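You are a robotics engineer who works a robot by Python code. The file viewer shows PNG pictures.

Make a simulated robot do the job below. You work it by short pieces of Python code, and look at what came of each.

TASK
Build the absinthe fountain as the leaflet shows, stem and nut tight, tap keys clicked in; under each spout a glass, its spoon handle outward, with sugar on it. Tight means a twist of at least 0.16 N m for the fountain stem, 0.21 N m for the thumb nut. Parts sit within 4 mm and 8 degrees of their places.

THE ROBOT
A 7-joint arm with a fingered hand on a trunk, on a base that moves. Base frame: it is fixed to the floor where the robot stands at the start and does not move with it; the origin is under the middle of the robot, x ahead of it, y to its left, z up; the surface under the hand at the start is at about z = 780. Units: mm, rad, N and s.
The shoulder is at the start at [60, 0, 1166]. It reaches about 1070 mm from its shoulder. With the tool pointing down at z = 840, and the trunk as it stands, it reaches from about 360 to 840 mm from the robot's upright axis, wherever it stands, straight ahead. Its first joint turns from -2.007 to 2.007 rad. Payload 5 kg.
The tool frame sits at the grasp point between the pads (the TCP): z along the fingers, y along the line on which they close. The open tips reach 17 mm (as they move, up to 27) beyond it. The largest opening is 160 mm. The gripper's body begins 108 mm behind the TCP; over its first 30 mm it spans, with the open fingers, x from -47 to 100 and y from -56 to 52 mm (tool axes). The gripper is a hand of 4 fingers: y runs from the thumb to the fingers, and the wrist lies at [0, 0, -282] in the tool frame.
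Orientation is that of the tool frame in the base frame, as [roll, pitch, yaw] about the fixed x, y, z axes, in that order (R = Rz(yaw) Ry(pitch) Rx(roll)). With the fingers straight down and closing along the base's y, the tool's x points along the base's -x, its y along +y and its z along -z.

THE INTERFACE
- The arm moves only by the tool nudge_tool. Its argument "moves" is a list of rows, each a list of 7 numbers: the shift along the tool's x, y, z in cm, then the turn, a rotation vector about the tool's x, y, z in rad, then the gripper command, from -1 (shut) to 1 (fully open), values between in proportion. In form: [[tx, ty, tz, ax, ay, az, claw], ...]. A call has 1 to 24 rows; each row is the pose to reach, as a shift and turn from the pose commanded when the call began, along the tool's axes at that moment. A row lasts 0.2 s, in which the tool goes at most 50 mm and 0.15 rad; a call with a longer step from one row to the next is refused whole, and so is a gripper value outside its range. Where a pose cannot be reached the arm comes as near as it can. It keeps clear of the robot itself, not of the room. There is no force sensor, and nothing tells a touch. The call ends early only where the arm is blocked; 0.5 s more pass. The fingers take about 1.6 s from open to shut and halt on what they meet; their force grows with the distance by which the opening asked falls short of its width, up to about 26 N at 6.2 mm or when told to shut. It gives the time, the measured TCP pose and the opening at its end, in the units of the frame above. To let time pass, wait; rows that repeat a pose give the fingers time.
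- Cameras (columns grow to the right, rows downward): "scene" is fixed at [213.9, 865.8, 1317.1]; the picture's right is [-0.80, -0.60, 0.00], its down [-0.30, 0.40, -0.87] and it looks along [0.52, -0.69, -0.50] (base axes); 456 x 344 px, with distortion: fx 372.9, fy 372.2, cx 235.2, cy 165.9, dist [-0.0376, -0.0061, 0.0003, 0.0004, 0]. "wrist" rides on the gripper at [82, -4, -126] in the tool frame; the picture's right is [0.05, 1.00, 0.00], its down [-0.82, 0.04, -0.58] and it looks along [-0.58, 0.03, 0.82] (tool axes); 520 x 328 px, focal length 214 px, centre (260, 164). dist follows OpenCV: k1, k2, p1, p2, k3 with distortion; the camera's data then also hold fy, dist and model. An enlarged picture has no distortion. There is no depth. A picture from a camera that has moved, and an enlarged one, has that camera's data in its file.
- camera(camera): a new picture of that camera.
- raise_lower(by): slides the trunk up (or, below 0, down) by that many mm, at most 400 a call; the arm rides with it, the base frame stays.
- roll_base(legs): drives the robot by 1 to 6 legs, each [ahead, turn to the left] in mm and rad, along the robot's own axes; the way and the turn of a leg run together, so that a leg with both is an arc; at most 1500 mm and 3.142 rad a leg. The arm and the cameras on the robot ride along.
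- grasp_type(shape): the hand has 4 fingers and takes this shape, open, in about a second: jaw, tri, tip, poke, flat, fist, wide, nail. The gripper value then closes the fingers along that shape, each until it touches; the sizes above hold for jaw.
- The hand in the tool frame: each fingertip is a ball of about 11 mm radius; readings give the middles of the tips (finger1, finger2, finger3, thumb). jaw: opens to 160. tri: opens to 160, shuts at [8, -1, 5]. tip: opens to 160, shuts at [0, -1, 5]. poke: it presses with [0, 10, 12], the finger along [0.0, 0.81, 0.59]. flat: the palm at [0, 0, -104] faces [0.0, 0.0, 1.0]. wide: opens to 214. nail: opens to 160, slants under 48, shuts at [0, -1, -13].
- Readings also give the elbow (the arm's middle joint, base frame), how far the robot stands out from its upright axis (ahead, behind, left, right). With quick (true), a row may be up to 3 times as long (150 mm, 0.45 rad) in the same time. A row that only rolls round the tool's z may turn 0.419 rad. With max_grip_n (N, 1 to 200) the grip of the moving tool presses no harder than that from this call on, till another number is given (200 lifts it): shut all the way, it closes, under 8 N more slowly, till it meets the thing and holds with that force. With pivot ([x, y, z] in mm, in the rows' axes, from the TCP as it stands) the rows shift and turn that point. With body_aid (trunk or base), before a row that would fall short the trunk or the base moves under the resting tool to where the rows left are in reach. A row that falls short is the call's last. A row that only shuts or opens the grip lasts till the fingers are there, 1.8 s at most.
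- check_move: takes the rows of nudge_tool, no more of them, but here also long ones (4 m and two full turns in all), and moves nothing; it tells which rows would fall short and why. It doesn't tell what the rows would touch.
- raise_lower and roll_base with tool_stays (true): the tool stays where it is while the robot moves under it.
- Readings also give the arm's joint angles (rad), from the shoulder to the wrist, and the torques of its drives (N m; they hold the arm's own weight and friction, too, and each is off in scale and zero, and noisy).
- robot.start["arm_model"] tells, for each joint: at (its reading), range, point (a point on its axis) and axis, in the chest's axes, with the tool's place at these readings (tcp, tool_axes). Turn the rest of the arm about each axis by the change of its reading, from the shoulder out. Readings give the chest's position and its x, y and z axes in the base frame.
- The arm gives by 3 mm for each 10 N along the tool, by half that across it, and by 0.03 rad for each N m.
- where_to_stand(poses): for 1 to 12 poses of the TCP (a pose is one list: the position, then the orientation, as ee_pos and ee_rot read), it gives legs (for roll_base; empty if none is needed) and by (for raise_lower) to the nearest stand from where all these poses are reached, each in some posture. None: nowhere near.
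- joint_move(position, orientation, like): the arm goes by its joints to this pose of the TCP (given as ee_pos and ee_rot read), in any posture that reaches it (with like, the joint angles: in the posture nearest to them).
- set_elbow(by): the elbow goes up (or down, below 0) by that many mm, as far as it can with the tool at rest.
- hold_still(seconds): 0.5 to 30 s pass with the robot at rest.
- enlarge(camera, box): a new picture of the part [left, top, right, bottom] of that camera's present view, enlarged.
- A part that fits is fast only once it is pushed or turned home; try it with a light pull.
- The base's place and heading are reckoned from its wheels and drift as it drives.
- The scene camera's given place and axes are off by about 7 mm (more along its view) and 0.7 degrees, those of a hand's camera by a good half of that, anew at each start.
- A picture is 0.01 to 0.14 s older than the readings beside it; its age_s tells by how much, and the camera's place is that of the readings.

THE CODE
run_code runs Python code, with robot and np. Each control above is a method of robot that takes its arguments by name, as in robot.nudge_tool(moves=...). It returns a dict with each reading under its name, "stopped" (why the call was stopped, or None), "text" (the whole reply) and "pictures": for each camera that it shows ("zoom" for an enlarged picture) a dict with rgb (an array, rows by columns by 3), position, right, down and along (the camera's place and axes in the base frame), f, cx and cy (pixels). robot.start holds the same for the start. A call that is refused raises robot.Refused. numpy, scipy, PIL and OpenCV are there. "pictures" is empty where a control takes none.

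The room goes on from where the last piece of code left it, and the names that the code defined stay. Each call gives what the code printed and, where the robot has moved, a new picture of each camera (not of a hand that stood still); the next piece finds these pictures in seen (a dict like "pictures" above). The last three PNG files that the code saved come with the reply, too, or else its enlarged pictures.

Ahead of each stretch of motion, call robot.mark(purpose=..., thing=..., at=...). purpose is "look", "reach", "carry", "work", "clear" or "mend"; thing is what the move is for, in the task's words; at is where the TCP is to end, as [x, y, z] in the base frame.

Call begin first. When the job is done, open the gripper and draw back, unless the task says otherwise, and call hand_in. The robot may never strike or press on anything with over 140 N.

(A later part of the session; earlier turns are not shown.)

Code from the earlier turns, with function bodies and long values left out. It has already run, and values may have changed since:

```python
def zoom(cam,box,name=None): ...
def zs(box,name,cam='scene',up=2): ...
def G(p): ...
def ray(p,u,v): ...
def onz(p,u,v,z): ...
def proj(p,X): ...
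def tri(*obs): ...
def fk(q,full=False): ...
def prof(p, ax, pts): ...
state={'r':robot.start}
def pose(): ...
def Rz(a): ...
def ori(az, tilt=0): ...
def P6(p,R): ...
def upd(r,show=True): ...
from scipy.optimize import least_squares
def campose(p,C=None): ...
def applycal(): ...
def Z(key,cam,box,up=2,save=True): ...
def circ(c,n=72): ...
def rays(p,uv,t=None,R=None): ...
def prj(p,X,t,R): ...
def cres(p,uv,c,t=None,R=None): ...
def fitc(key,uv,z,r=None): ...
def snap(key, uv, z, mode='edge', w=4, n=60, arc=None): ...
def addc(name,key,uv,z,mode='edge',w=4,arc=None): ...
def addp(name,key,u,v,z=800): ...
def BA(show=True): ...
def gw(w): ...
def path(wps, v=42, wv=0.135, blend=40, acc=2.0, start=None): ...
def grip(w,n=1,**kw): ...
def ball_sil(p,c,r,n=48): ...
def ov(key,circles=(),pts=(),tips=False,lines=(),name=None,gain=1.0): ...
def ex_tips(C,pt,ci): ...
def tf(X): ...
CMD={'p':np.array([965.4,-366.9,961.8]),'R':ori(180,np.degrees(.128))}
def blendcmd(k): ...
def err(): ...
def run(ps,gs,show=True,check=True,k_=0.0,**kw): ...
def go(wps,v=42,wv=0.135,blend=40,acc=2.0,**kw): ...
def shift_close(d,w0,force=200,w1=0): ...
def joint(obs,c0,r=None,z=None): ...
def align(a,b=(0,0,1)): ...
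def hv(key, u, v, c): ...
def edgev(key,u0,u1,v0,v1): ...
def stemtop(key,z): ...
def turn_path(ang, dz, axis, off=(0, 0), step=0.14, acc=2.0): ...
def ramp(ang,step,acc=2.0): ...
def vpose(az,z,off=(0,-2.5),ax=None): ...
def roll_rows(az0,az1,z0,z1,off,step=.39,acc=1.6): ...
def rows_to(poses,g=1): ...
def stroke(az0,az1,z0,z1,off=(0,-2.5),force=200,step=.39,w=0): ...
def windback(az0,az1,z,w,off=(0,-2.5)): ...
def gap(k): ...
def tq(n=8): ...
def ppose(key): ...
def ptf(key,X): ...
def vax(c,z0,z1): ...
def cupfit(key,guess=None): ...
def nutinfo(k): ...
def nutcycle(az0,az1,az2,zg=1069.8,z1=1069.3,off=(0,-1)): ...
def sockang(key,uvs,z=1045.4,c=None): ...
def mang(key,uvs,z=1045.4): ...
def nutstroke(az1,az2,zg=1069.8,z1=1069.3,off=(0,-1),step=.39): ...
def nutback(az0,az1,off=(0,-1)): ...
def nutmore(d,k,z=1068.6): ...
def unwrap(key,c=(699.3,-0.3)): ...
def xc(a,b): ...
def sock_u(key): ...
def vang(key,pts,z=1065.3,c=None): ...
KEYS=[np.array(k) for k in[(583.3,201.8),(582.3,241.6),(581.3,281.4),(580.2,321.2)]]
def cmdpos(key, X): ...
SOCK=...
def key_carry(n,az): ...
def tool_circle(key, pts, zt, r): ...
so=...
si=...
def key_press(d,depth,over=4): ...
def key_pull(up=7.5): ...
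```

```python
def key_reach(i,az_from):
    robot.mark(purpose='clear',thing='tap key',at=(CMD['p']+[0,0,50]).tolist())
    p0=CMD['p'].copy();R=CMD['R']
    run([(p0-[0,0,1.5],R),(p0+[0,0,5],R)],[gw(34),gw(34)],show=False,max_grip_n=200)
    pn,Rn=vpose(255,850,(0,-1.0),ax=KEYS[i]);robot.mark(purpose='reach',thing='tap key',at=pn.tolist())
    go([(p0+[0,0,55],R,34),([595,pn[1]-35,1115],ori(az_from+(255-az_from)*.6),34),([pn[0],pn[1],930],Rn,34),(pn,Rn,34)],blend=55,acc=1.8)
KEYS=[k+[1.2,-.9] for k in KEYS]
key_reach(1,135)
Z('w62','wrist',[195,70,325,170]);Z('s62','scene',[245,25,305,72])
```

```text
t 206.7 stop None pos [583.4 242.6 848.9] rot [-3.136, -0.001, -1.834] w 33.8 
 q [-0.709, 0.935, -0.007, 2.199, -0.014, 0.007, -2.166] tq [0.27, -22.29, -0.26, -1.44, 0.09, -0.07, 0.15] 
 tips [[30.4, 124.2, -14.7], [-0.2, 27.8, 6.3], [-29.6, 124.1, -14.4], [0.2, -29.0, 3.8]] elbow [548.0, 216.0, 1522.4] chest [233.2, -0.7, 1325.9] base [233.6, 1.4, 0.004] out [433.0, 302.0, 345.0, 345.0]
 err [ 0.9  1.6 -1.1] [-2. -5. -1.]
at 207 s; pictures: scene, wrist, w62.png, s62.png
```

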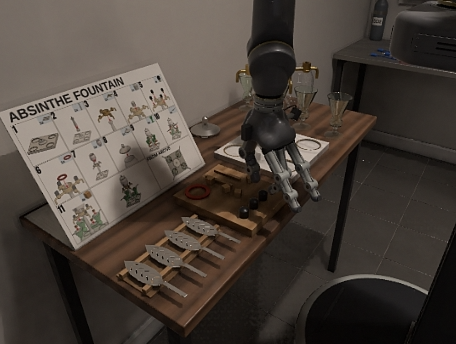

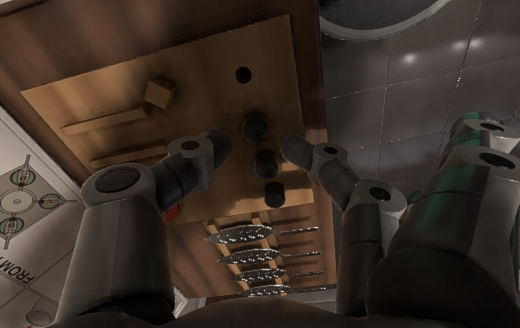

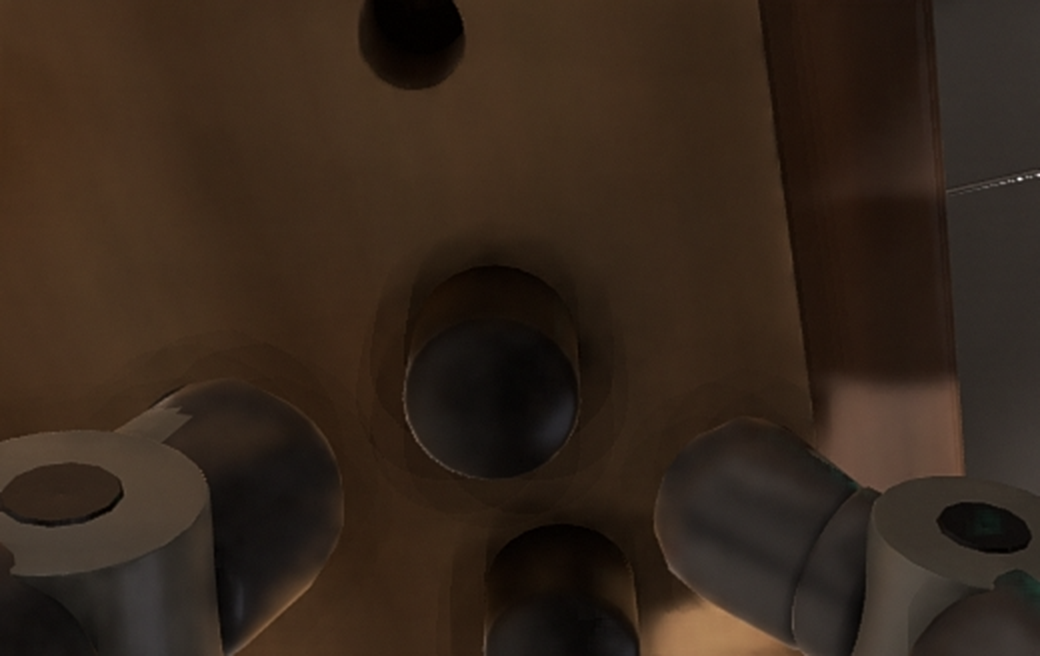

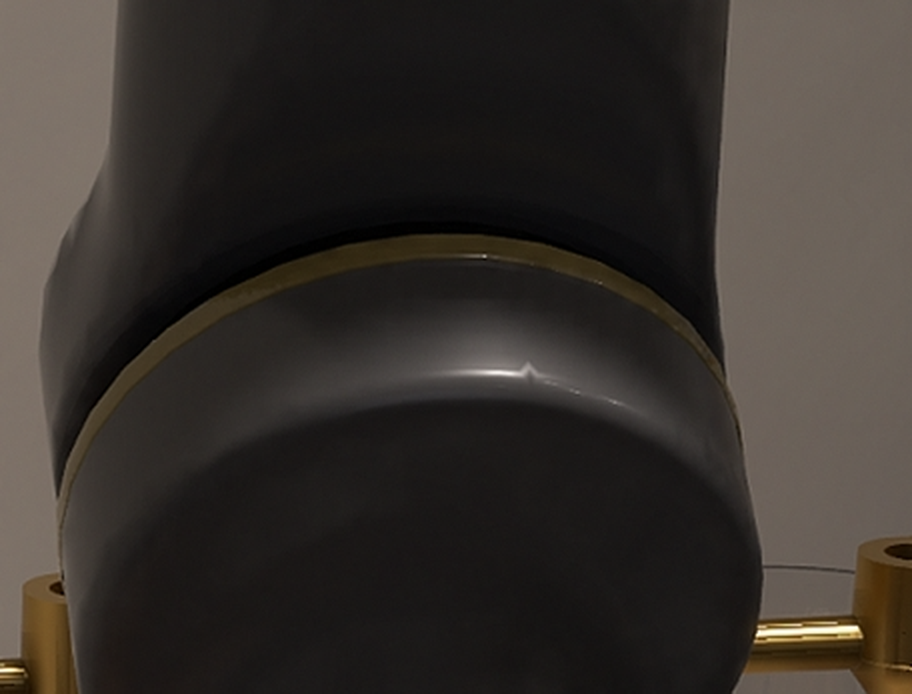

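```python
def key_grab(key,pts):
    q,_=snap(key,pts,819,'edge',3,arc=lambda u,v:v>min(p[1] for p in pts)-3);c=fitc(key,q,819,r=10.8);t=ptf(key,c);print(c,t)
    c=fitc(key,q,819);t=ptf(key,c);print(c,t)
    assert np.hypot(t[0],t[1]+1)<5
    pg=CMD['p']+CMD['R']@[t[0]-.4,t[1]+1.0,t[2]-1.0];R=CMD['R'];print(pg)
    robot.mark(purpose='reach',thing='tap key',at=pg.tolist())
    p0=CMD['p'].copy();ps=[(p0+(pg-p0)*np.array([min(1,s*1.5)]*2+[s]),R) for s in(.2,.55,.87,1,1)]
    run(ps,[gw(34)]*3+[gw(31),-1],max_grip_n=14)
key_grab('w62',[(405,395),(418,442),(450,469),(492,478),(535,470),(566,443),(580,400)])
Z('w63','wrist',[205,105,315,185])
```

```text
[583.98  241.776 818.304  10.8  ] [ 0.029 -1.636 30.904]
[583.89  241.439 819.     10.752] [ 0.378 -1.639 30.208]
[583.157 240.814 820.792]
t 209.3 stop None pos [583.  240.7 821.1] rot [-3.134, 0.0, -1.834] w 17.9 
 q [-0.707, 1.014, -0.007, 2.157, -0.012, -0.038, -2.145] tq [-0.38, -20.9, -0.25, -1.68, 0.0, 0.18, 0.06] 
 tips [[30.1, 108.3, -1.6], [-0.6, 19.1, 6.2], [-29.9, 108.3, -2.1], [0.4, -21.1, 4.4]] elbow [560.0, 225.0, 1498.0] chest [233.2, -0.7, 1325.8] base [233.6, 1.4, 0.004] out [428.0, 302.0, 345.0, 345.0]
 err [-0.2 -0.1  0.3] [-2. -7. -1.]
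at 209 s; pictures: scene, wrist, w63.png
```

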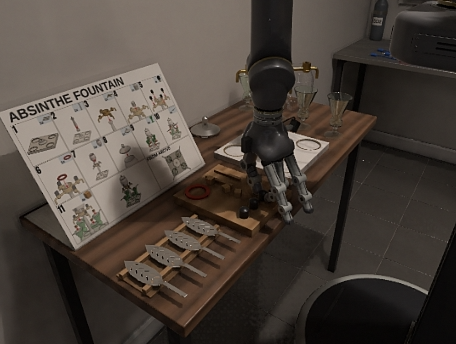

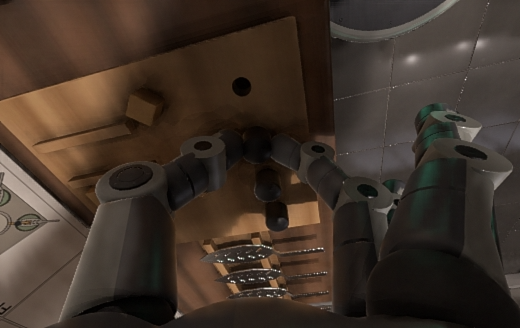

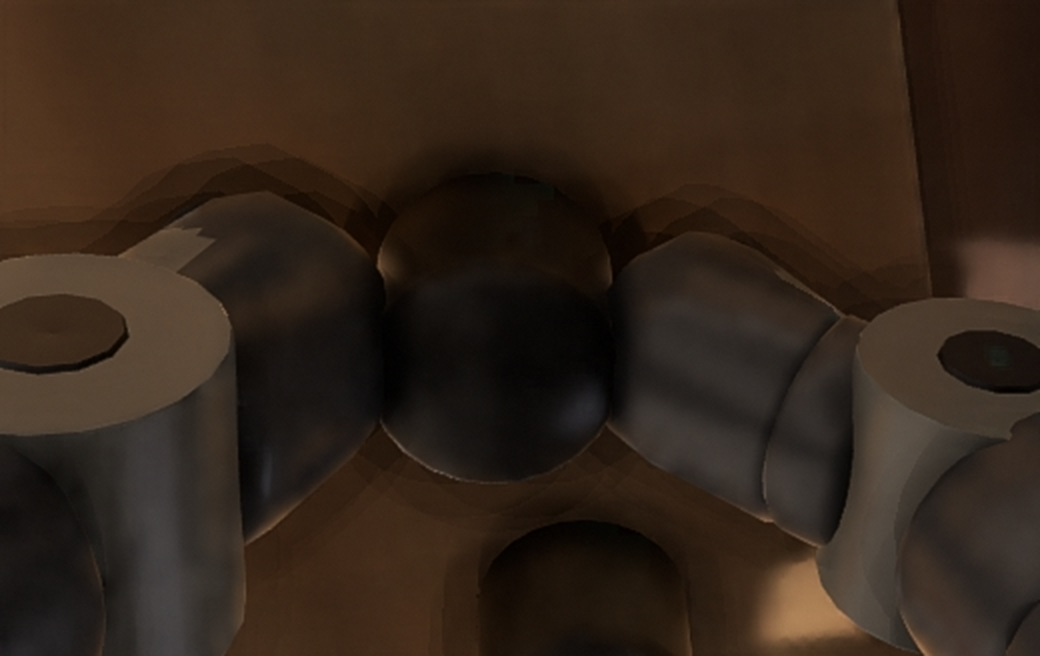

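```python
key_carry('BL',180)
Z('w64','wrist',[205,80,315,175]);Z('s64','scene',[232,25,292,72])
```

```text
t 213.4 stop None pos [ 755.    56.3 1091.9] rot [3.139, 0.001, -3.14] w 17.9 
 q [-0.525, 0.469, -0.463, 2.065, 0.126, 0.785, -1.934] tq [-0.02, -19.19, -3.2, -8.74, 0.1, -0.05, 0.13] 
 tips [[29.7, 99.1, 3.3], [0.3, 17.9, 5.8], [-30.0, 95.7, 4.0], [0.4, -21.1, 4.4]] elbow [479.8, 86.9, 1655.6] chest [233.0, -1.1, 1326.6] base [233.6, 1.4, 0.004] out [581.0, 302.0, 345.0, 345.0]
 err [ 0.8 -0.8 -0.1] [ 3. -1.  2.]
at 213 s; pictures: scene, wrist, w64.png, s64.png
```

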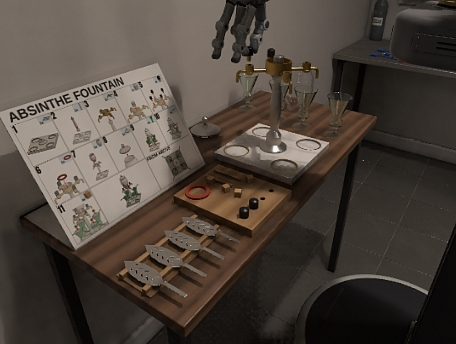

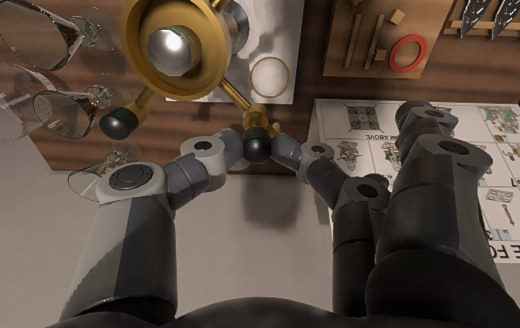

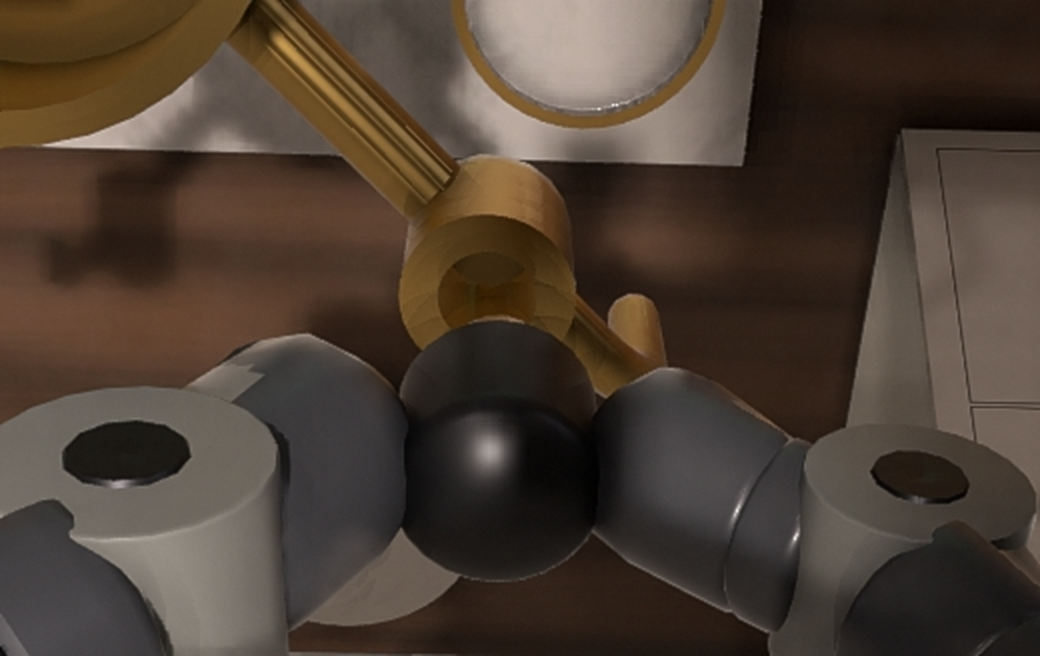

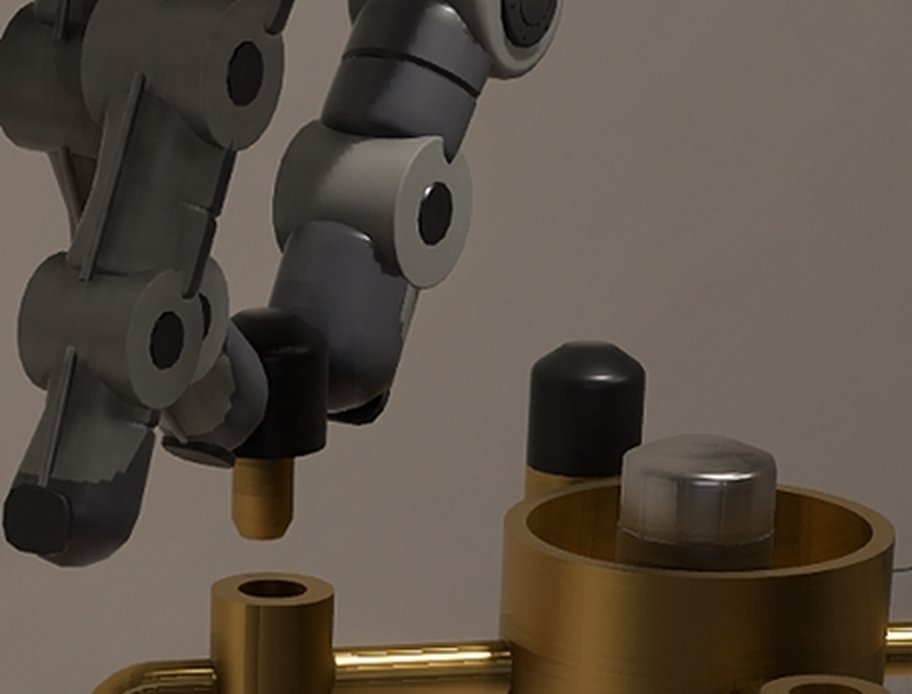

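```python
def key_off(key,sock,tip,capb):
    so=fitc(key,snap(key,sock,1045.4,'edge',3,arc=lambda u,v:v<max(p[1] for p in sock))[0],1045.4);s=ptf(key,so)
    t=tool_circle(key,tip,35.3,4.3);cb=tool_circle(key,capb,18.8,10.9);print('socket',so,s,'tip',t,'cap',cb)
    d=s[:2]-(t[0][:2]+cb[0][:2]+[-.3,0])/2;print('d tool',d,'world',CMD['R']@[*d,0],'lateral',(CMD['R']@[*d,0])[:2]@[-.86,-.51],'depth',s[2]-18.8);return d,s[2]-18.8
d,dep=key_off('w64',[(399,290),(423,238),(487,216),(550,238),(576,293),(412,335),(565,338)],[(472,322),(485,317),(498,316),(512,317),(524,322)],[(404,385),(425,347),(460,327),(500,321),(540,328),(575,352),(595,388)])
```

```text
socket [ 754.919   55.48  1045.4     11.092] [ 0.388 -2.037 45.458] tip (array([-1.12 , -0.427, 35.303]), 1.38) cap (array([-0.636, -0.195, 18.802]), 0.7)
d tool [ 1.416 -1.725] world [-1.416 -1.725  0.   ] lateral 2.0979094276212304 depth 26.657708892708765
at 213 s; pictures: none, as the robot has not moved
```

```python
key_press(d,26.4,4.5)
Z('s65','scene',[232,25,292,72]);key_pull(8.5);Z('s66','scene',[232,25,292,72]);Z('w66','wrist',[205,80,315,175])
```

```text
t 215.3 stop None pos [ 753.7   55.8 1064.9] rot [3.139, 0.006, -3.14] w 17.9 
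 q [-0.49, 0.515, -0.426, 2.08, 0.182, 0.71, -1.944] tq [-0.41, -16.0, -2.18, -6.32, 0.21, 0.03, 0.12] 
 tips [[29.7, 95.4, 5.0], [0.3, 17.9, 5.8], [-30.2, 94.6, 4.4], [0.7, -20.8, 3.3]] elbow [496.8, 88.0, 1645.2] chest [232.8, -0.8, 1326.6] base [233.6, 1.4, 0.002] out [578.0, 302.0, 345.0, 345.0]
 err [0.9 0.4 3.8] [ 3. -6.  2.]
t 216.6 stop None pos [ 752.3   54.9 1065.7] rot [3.139, 0.002, -3.138] w 16.6 
 q [-0.49, 0.506, -0.428, 2.08, 0.171, 0.721, -1.944] tq [-0.02, -21.97, -3.46, -9.48, 0.07, 0.1, 0.13] 
 tips [[29.8, 93.9, 5.1], [0.5, 19.3, 6.6], [-30.7, 93.7, 4.1], [-0.6, -21.4, 4.5]] elbow [494.8, 90.2, 1647.1] chest [232.2, -0.6, 1326.1] base [233.6, 1.4, 0.004] out [579.0, 302.0, 345.0, 345.0]
 err [-0.5 -0.5 -3.9] [ 3. -2.  4.]
at 217 s; pictures: scene, wrist, s65.png, s66.png, w66.png
```

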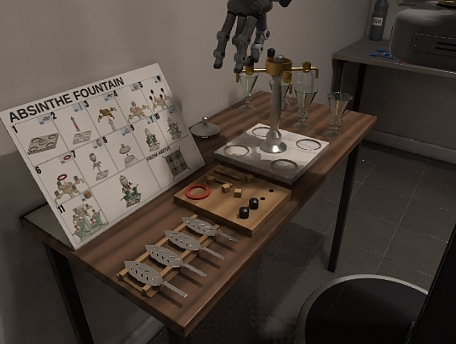

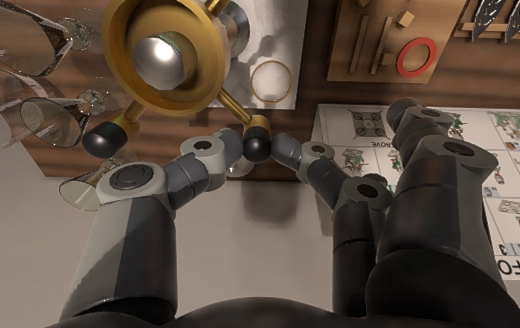

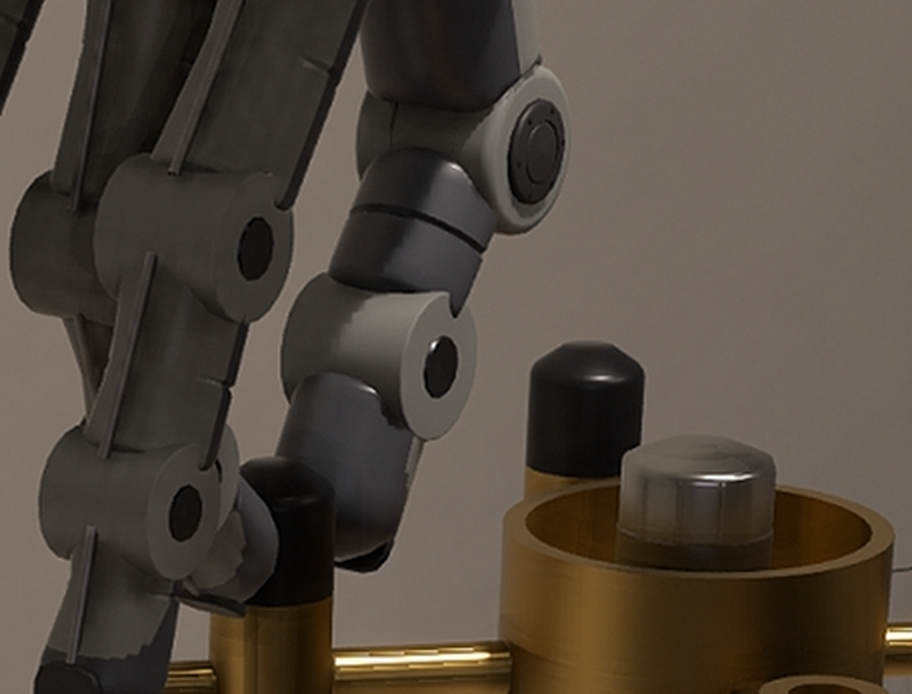

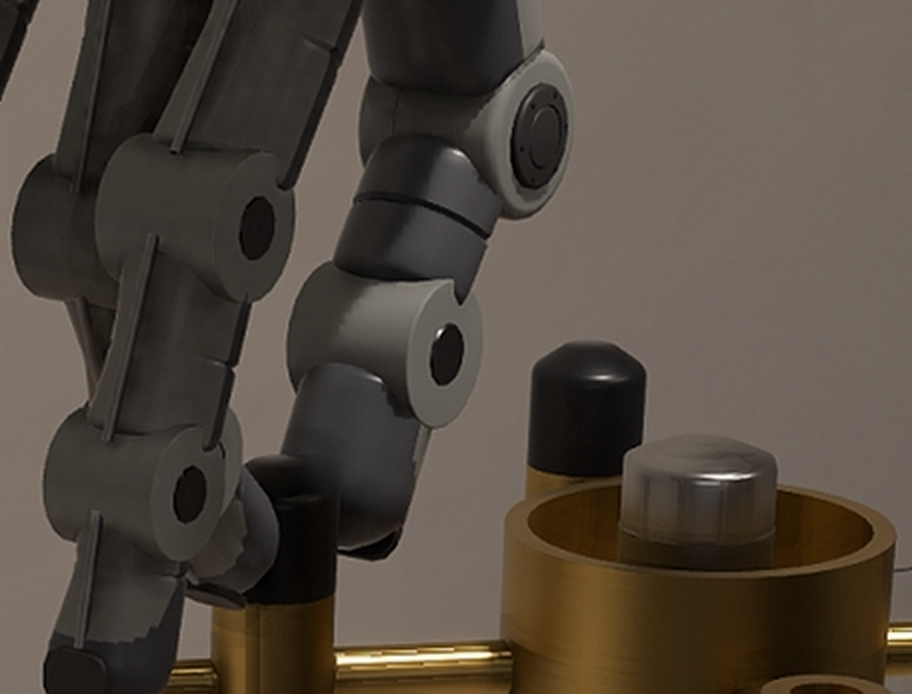

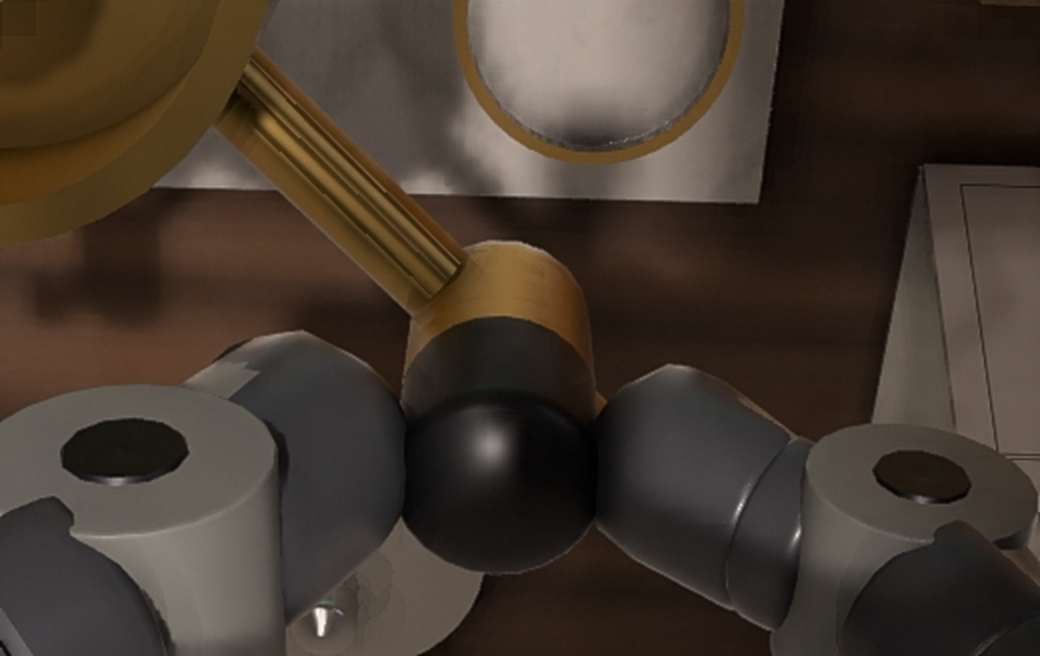

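```python
def key_reach(i,az_from):
    robot.mark(purpose='clear',thing='tap key',at=(CMD['p']+[0,0,50]).tolist())
    p0=CMD['p'].copy();R=CMD['R']
    run([(p0-[0,0,3],R),(p0+[0,0,4],R)],[gw(34),gw(34)],show=False,max_grip_n=200)
    pn,Rn=vpose(255,850,(0,-1.0),ax=KEYS[i]);robot.mark(purpose='reach',thing='tap key',at=pn.tolist())
    go([(p0+[0,0,50],R,34),([600,pn[1]-50,1105],ori(az_from+(255-az_from)*.6),34),([pn[0],pn[1],920],Rn,34),(pn,Rn,34)],blend=55,acc=1.8)
key_reach(2,180)
Z('w67','wrist',[195,70,325,170])
```

```text
t 221.0 stop None pos [580.6 280.7 849.3] rot [-3.138, 0.001, -1.831] w 31.9 
 q [-0.782, 0.942, -0.005, 2.133, 0.021, 0.073, -2.161] tq [-0.34, -20.57, -0.42, -2.8, 0.04, 0.02, 0.16] 
 tips [[30.0, 124.7, -15.4], [0.1, 27.0, 7.2], [-30.3, 125.1, -15.5], [0.1, -28.5, 3.9]] elbow [531.2, 235.7, 1521.6] chest [232.5, -0.6, 1326.4] base [233.6, 1.4, 0.004] out [430.0, 302.0, 357.0, 345.0]
 err [-0.9 -0.1 -0.7] [ 0. -4.  2.]
at 221 s; pictures: scene, wrist, w67.png
```

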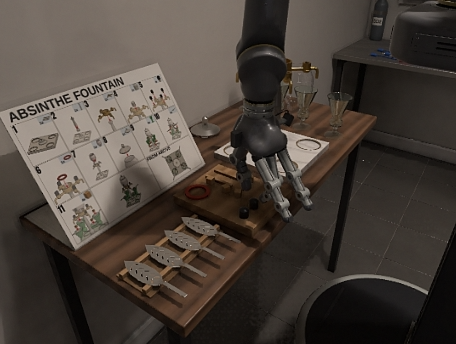

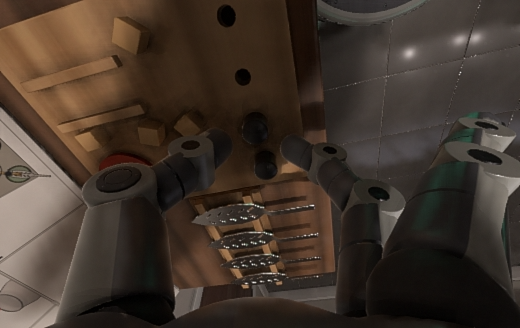

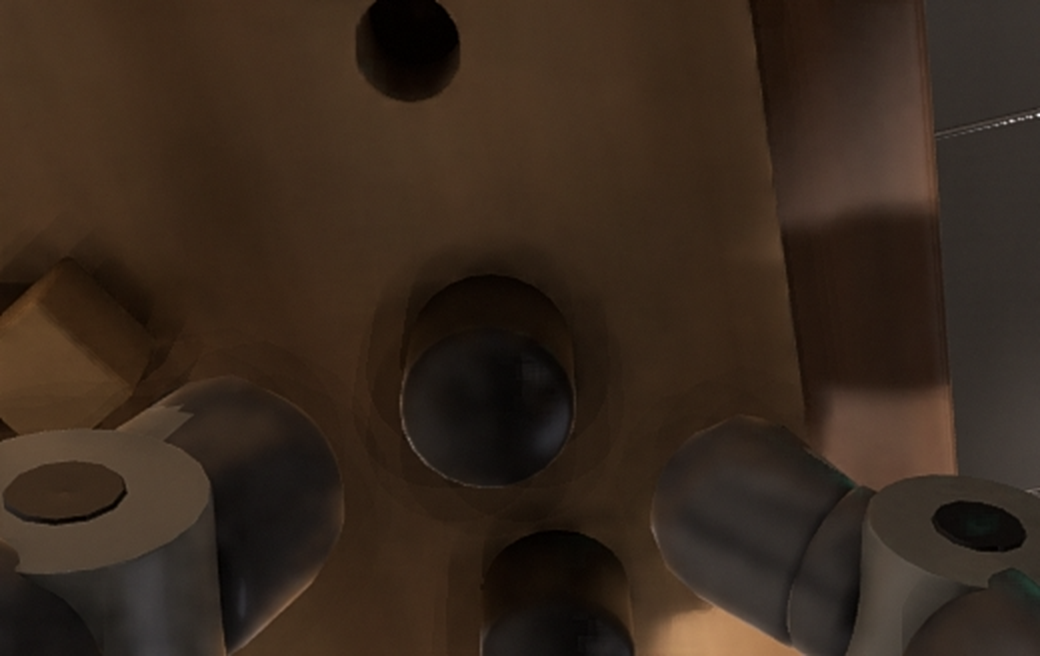

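```python
key_grab('w67',[(401,404),(414,451),(446,478),(488,487),(531,479),(562,452),(576,409)])
Z('w68','wrist',[205,105,315,185]);assert 14<state['r']['width']<24
key_carry('FR',240)
Z('w69','wrist',[205,80,315,175]);Z('s69','scene',[275,28,335,75])
```

```text
[581.397 279.583 819.996  10.8  ] [-0.136 -1.853 28.765]
[581.527 280.075 819.     10.87 ] [-0.644 -1.849 29.761]
[582.625 281.548 821.239]
t 223.4 stop None pos [582.  281.4 821.9] rot [-3.138, 0.001, -1.831] w 17.5 
 q [-0.778, 1.019, -0.003, 2.087, 0.019, 0.035, -2.143] tq [0.2, -22.42, -0.15, -2.04, 0.0, -0.07, 0.13] 
 tips [[30.1, 113.3, -6.0], [0.4, 17.7, 6.1], [-29.9, 112.9, -6.1], [-0.3, -21.1, 3.7]] elbow [543.7, 246.6, 1494.1] chest [232.6, -0.6, 1326.4] base [233.6, 1.4, 0.004] out [427.0, 302.0, 355.0, 345.0]
 err [-0.6 -0.1  0.7] [ 0. -4.  2.]
t 228.1 stop None pos [ 646.1  -58.7 1091.7] rot [-3.139, 0.002, -2.092] w 17.8 
 q [0.005, 0.232, -0.166, 2.391, -0.075, 0.6, -3.009] tq [-0.24, -13.83, -1.39, -7.5, -0.04, -0.02, 0.15] 
 tips [[29.9, 99.1, 2.5], [0.4, 17.7, 6.1], [-29.7, 99.0, 2.5], [-0.3, -21.1, 3.7]] elbow [421.6, -8.6, 1693.6] chest [232.7, -0.7, 1326.4] base [233.6, 1.4, 0.004] out [487.0, 302.0, 345.0, 345.0]
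 err [ 1.2 -1.9 -0.3] [ 0. -3.  2.]
at 228 s; pictures: scene, wrist, w68.png, w69.png, s69.png
```

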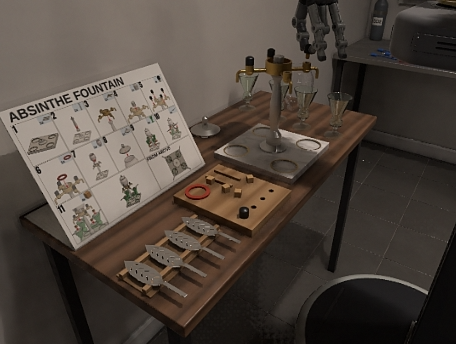

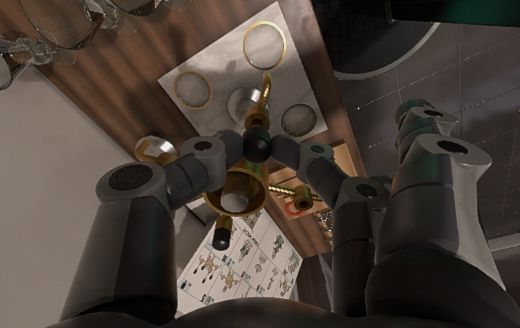

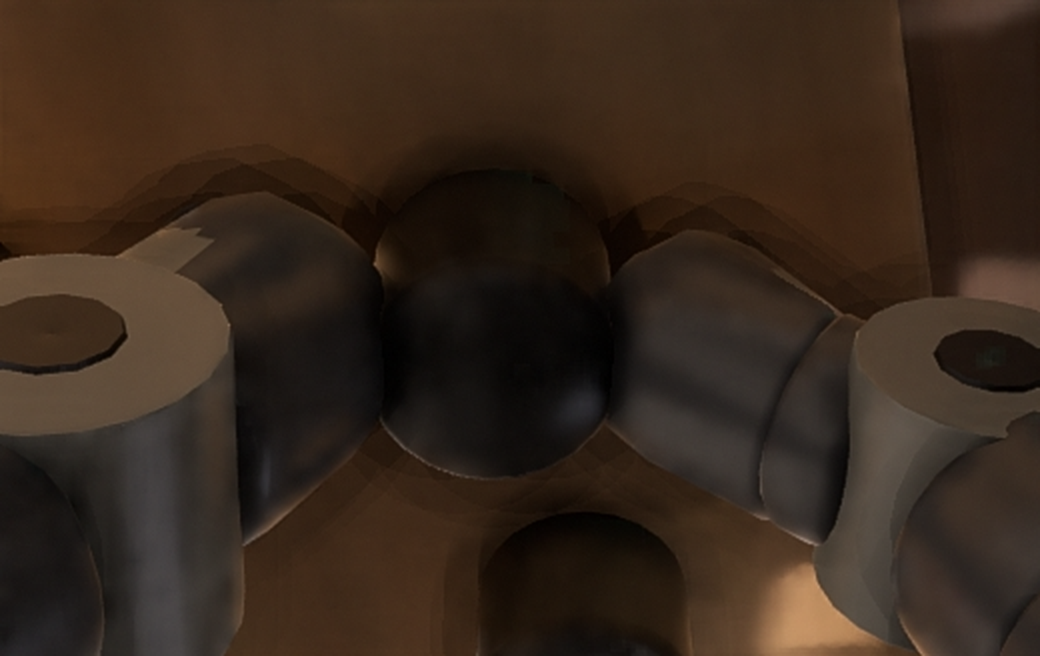

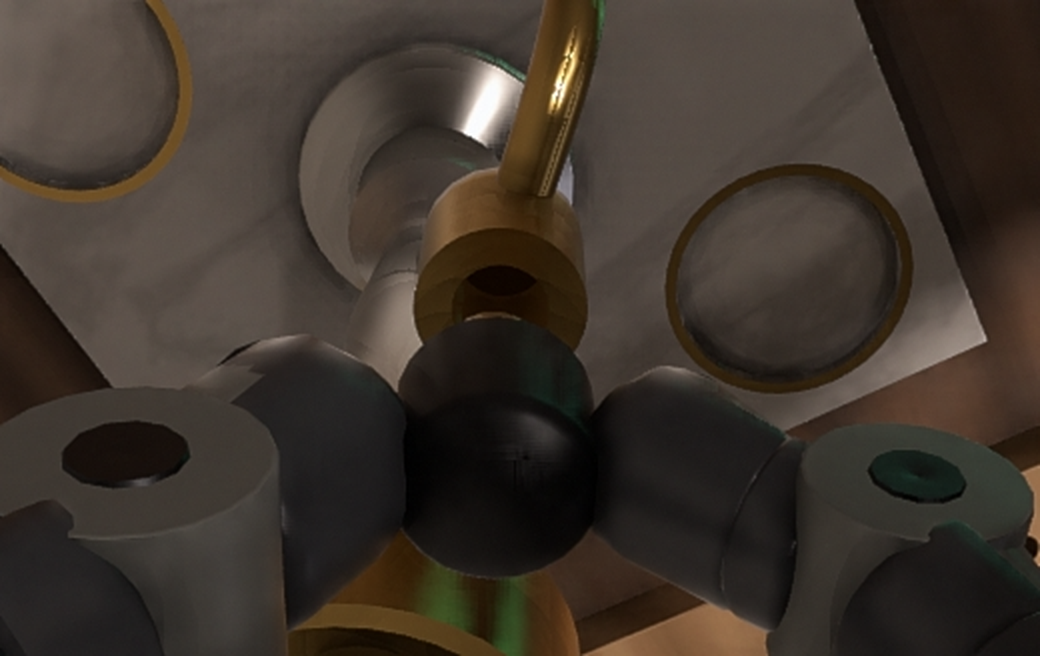

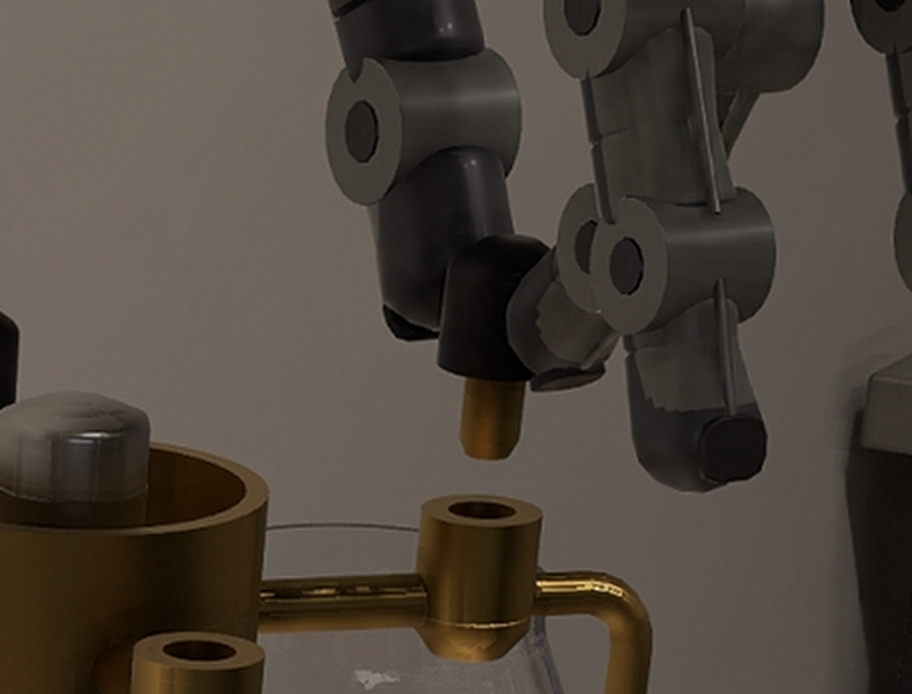

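```python
d,dep=key_off('w69',[(415,302),(438,250),(500,228),(563,250),(587,305),(422,338),(580,342)],[(466,319),(479,314),(492,313),(506,314),(519,319)],[(401,382),(422,344),(457,324),(497,318),(537,325),(572,349),(592,386)])
print('scene lateral needed',hv('s69',482,510,SOCK['FR'])[0]-hv('s69',489.5,445,SOCK['FR'])[0],prof('s69',SOCK['FR'],[(489,456),(482,510)]))
```

```text
socket [ 645.459  -57.92  1045.4     10.946] [-0.928 -0.319 45.128] tip (array([-0.757, -1.103, 35.305]), 1.55) cap (array([-0.312, -0.539, 18.802]), 0.68)
d tool [-0.243  0.501] world [-0.313  0.462  0.   ] lateral 0.033439263674954915 depth 26.327742754589334
scene lateral needed -0.15398114260731766 [(-1.3, 1055.8), (-1.0, 1046.0)]
at 228 s; pictures: none, as the robot has not moved
```

```python
key_press(d,26.3,4.5)
Z('s70','scene',[275,28,335,75]);key_pull(8.0);Z('s71','scene',[275,28,335,75]);Z('w71','wrist',[205,80,315,175])
```

```text
t 230.0 stop None pos [ 646.6  -56.9 1064.3] rot [-3.134, 0.003, -2.09] w 18.0 
 q [0.251, 0.3, 0.101, 2.402, -0.197, 0.504, -2.841] tq [0.1, -10.94, 0.1, -3.58, 0.11, 0.34, 0.03] 
 tips [[29.4, 95.5, 5.4], [0.1, 18.1, 4.8], [-30.0, 95.8, 5.0], [0.4, -19.8, 1.8]] elbow [440.5, -36.3, 1684.0] chest [231.8, -1.9, 1326.4] base [233.6, 1.4, 0.004] out [487.0, 302.0, 345.0, 345.0]
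 err [ 2.  -0.6  3.1] [-1. -8.  4.]
t 231.2 stop None pos [ 644.6  -57.7 1067. ] rot [-3.137, 0.004, -2.092] w 17.0 
 q [0.257, 0.29, 0.105, 2.403, -0.197, 0.517, -2.85] tq [0.14, -16.32, -0.15, -6.22, 0.09, 0.49, 0.06] 
 tips [[29.4, 95.5, 5.4], [-0.2, 18.0, 6.7], [-29.6, 93.9, 4.9], [-0.3, -22.2, 4.4]] elbow [438.4, -35.5, 1686.6] chest [233.9, -1.0, 1325.5] base [233.6, 1.4, 0.004] out [486.0, 302.0, 345.0, 345.0]
 err [ 0.  -1.4 -2.2] [ 1. -6.  2.]
at 231 s; pictures: scene, wrist, s70.png, s71.png, w71.png
```

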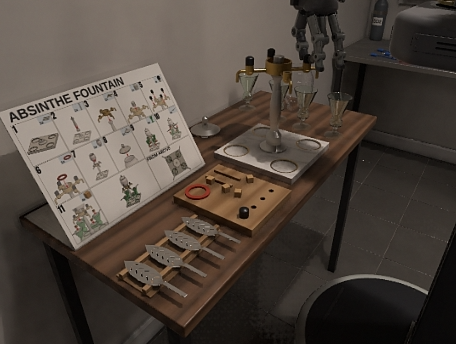

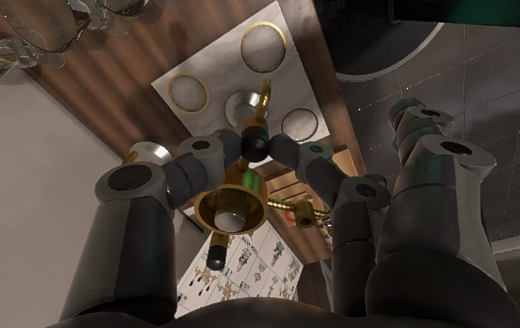

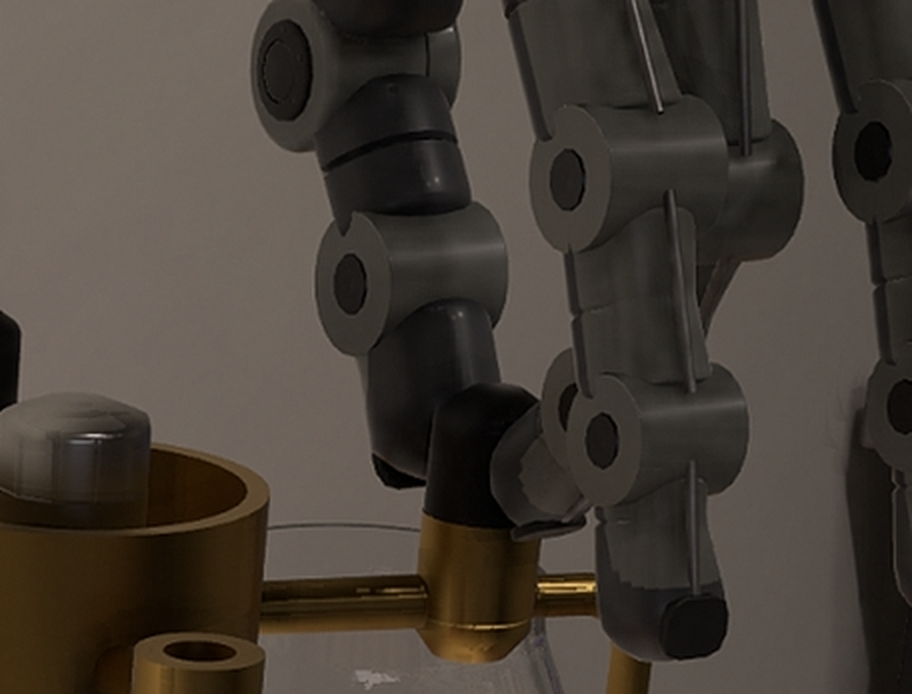

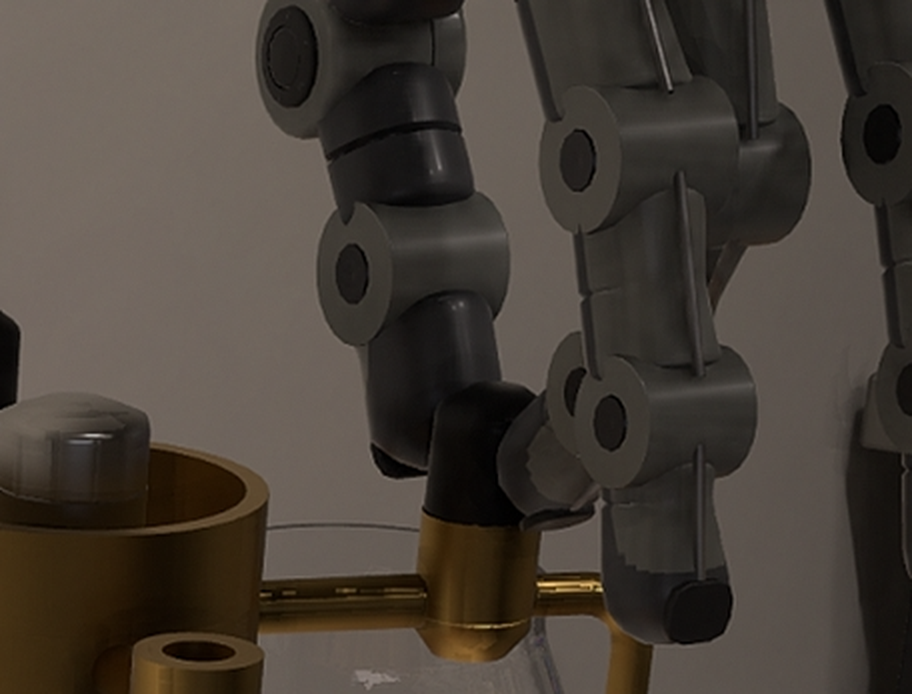

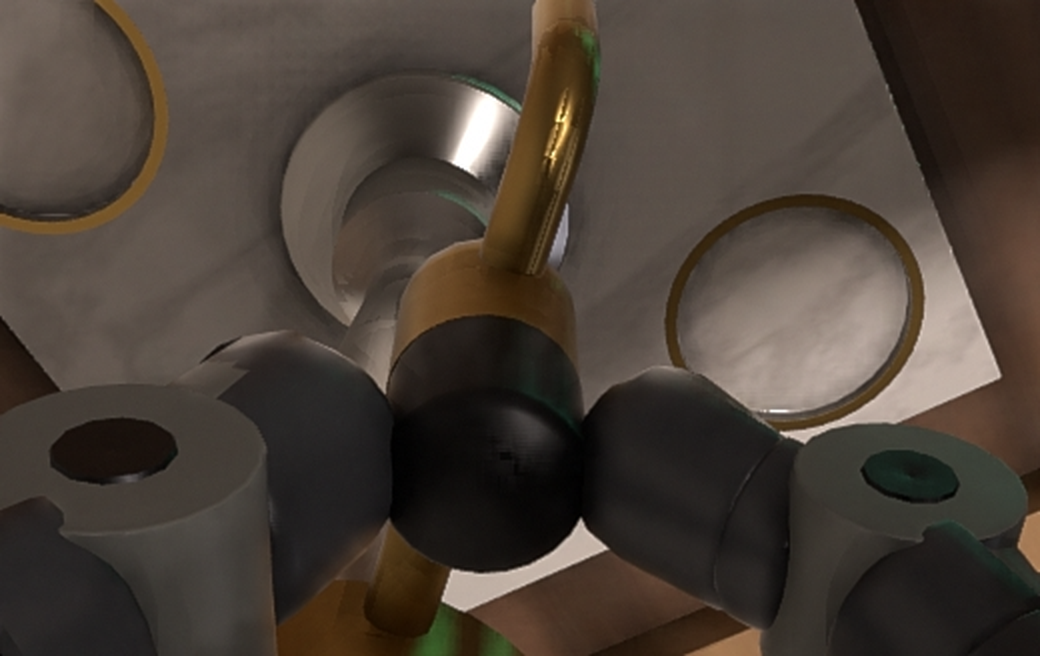

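```python
key_reach(3,240)
Z('w72','wrist',[195,70,325,170])
```

```text
t 235.9 stop None pos [579.9 322.3 849.4] rot [-3.135, -0.002, -1.835] w 32.8 
 q [-0.771, 0.965, 0.08, 2.049, -0.548, 0.168, -1.6] tq [-0.08, -23.84, 0.24, -2.72, 0.22, -0.07, 0.19] 
 tips [[30.0, 125.2, -15.2], [-0.2, 27.3, 6.8], [-30.0, 123.0, -13.5], [-0.6, -30.5, 5.2]] elbow [537.6, 237.8, 1513.8] chest [234.0, 0.0, 1327.0] base [233.6, 1.4, 0.004] out [430.0, 302.0, 398.0, 345.0]
 err [-0.5  1.7 -0.6] [-4. -6. -2.]
at 236 s; pictures: scene, wrist, w72.png
```

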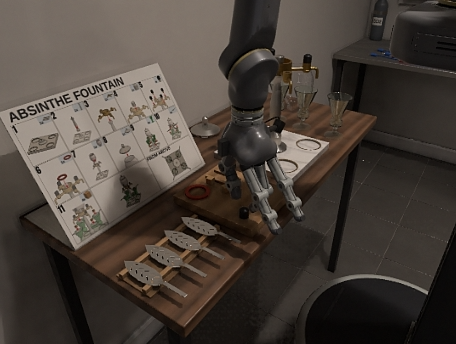

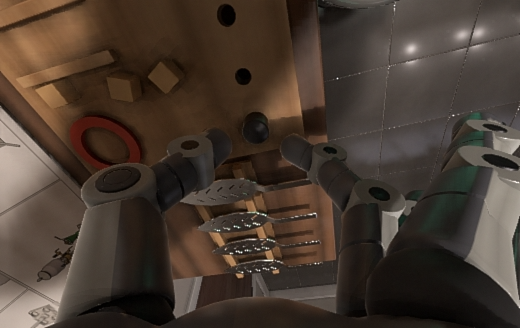

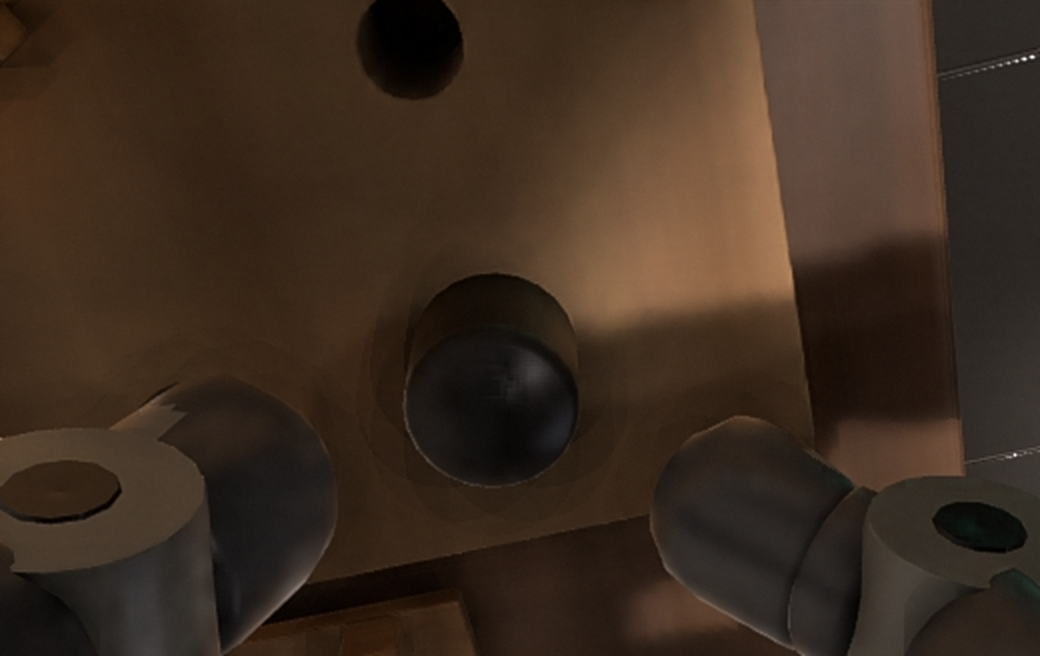

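```python
key_grab('w72',[(404,404),(417,451),(449,478),(491,487),(534,479),(565,452),(579,409)])
assert 14<state['r']['width']<24
key_carry('FL',185)
Z('w73','wrist',[205,80,315,175]);Z('s73','scene',[258,35,318,82])
```

```text
[580.815 321.207 818.155  10.8  ] [-0.589 -1.616 30.178]
[580.7   320.793 819.     10.741] [-0.159 -1.62  29.333]
[581.178 320.939 821.667]
t 238.3 stop None pos [581.1 320.9 821.6] rot [-3.136, 0.001, -1.837] w 17.6 
 q [-0.789, 1.035, 0.058, 2.009, -0.546, 0.127, -1.578] tq [-0.17, -23.7, 0.04, -2.57, 0.06, -0.1, 0.13] 
 tips [[30.9, 113.7, -6.0], [0.5, 19.7, 5.9], [-29.9, 111.7, -3.7], [0.1, -19.6, 4.3]] elbow [538.1, 252.2, 1487.5] chest [234.1, 0.0, 1327.0] base [233.6, 1.4, 0.004] out [425.0, 302.0, 395.0, 345.0]
 err [-0.1 -0.  -0.1] [-0. -6. -4.]
t 242.4 stop None pos [ 643.6   54.3 1093.7] rot [3.141, 0.004, -3.053] w 17.1 
 q [-0.161, 0.216, -0.003, 2.4, -0.154, 0.602, -1.656] tq [0.12, -14.77, -0.54, -7.77, -0.01, -0.07, 0.2] 
 tips [[30.1, 96.4, 4.0], [0.1, 18.4, 5.7], [-29.4, 94.7, 4.3], [0.1, -19.6, 4.3]] elbow [413.3, 19.1, 1694.8] chest [233.2, 0.2, 1325.4] base [233.6, 1.4, 0.004] out [467.0, 302.0, 345.0, 345.0]
 err [ 0.2 -0.3  1.7] [ 1. -4.  1.]
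at 242 s; pictures: scene, wrist, w73.png, s73.png
```

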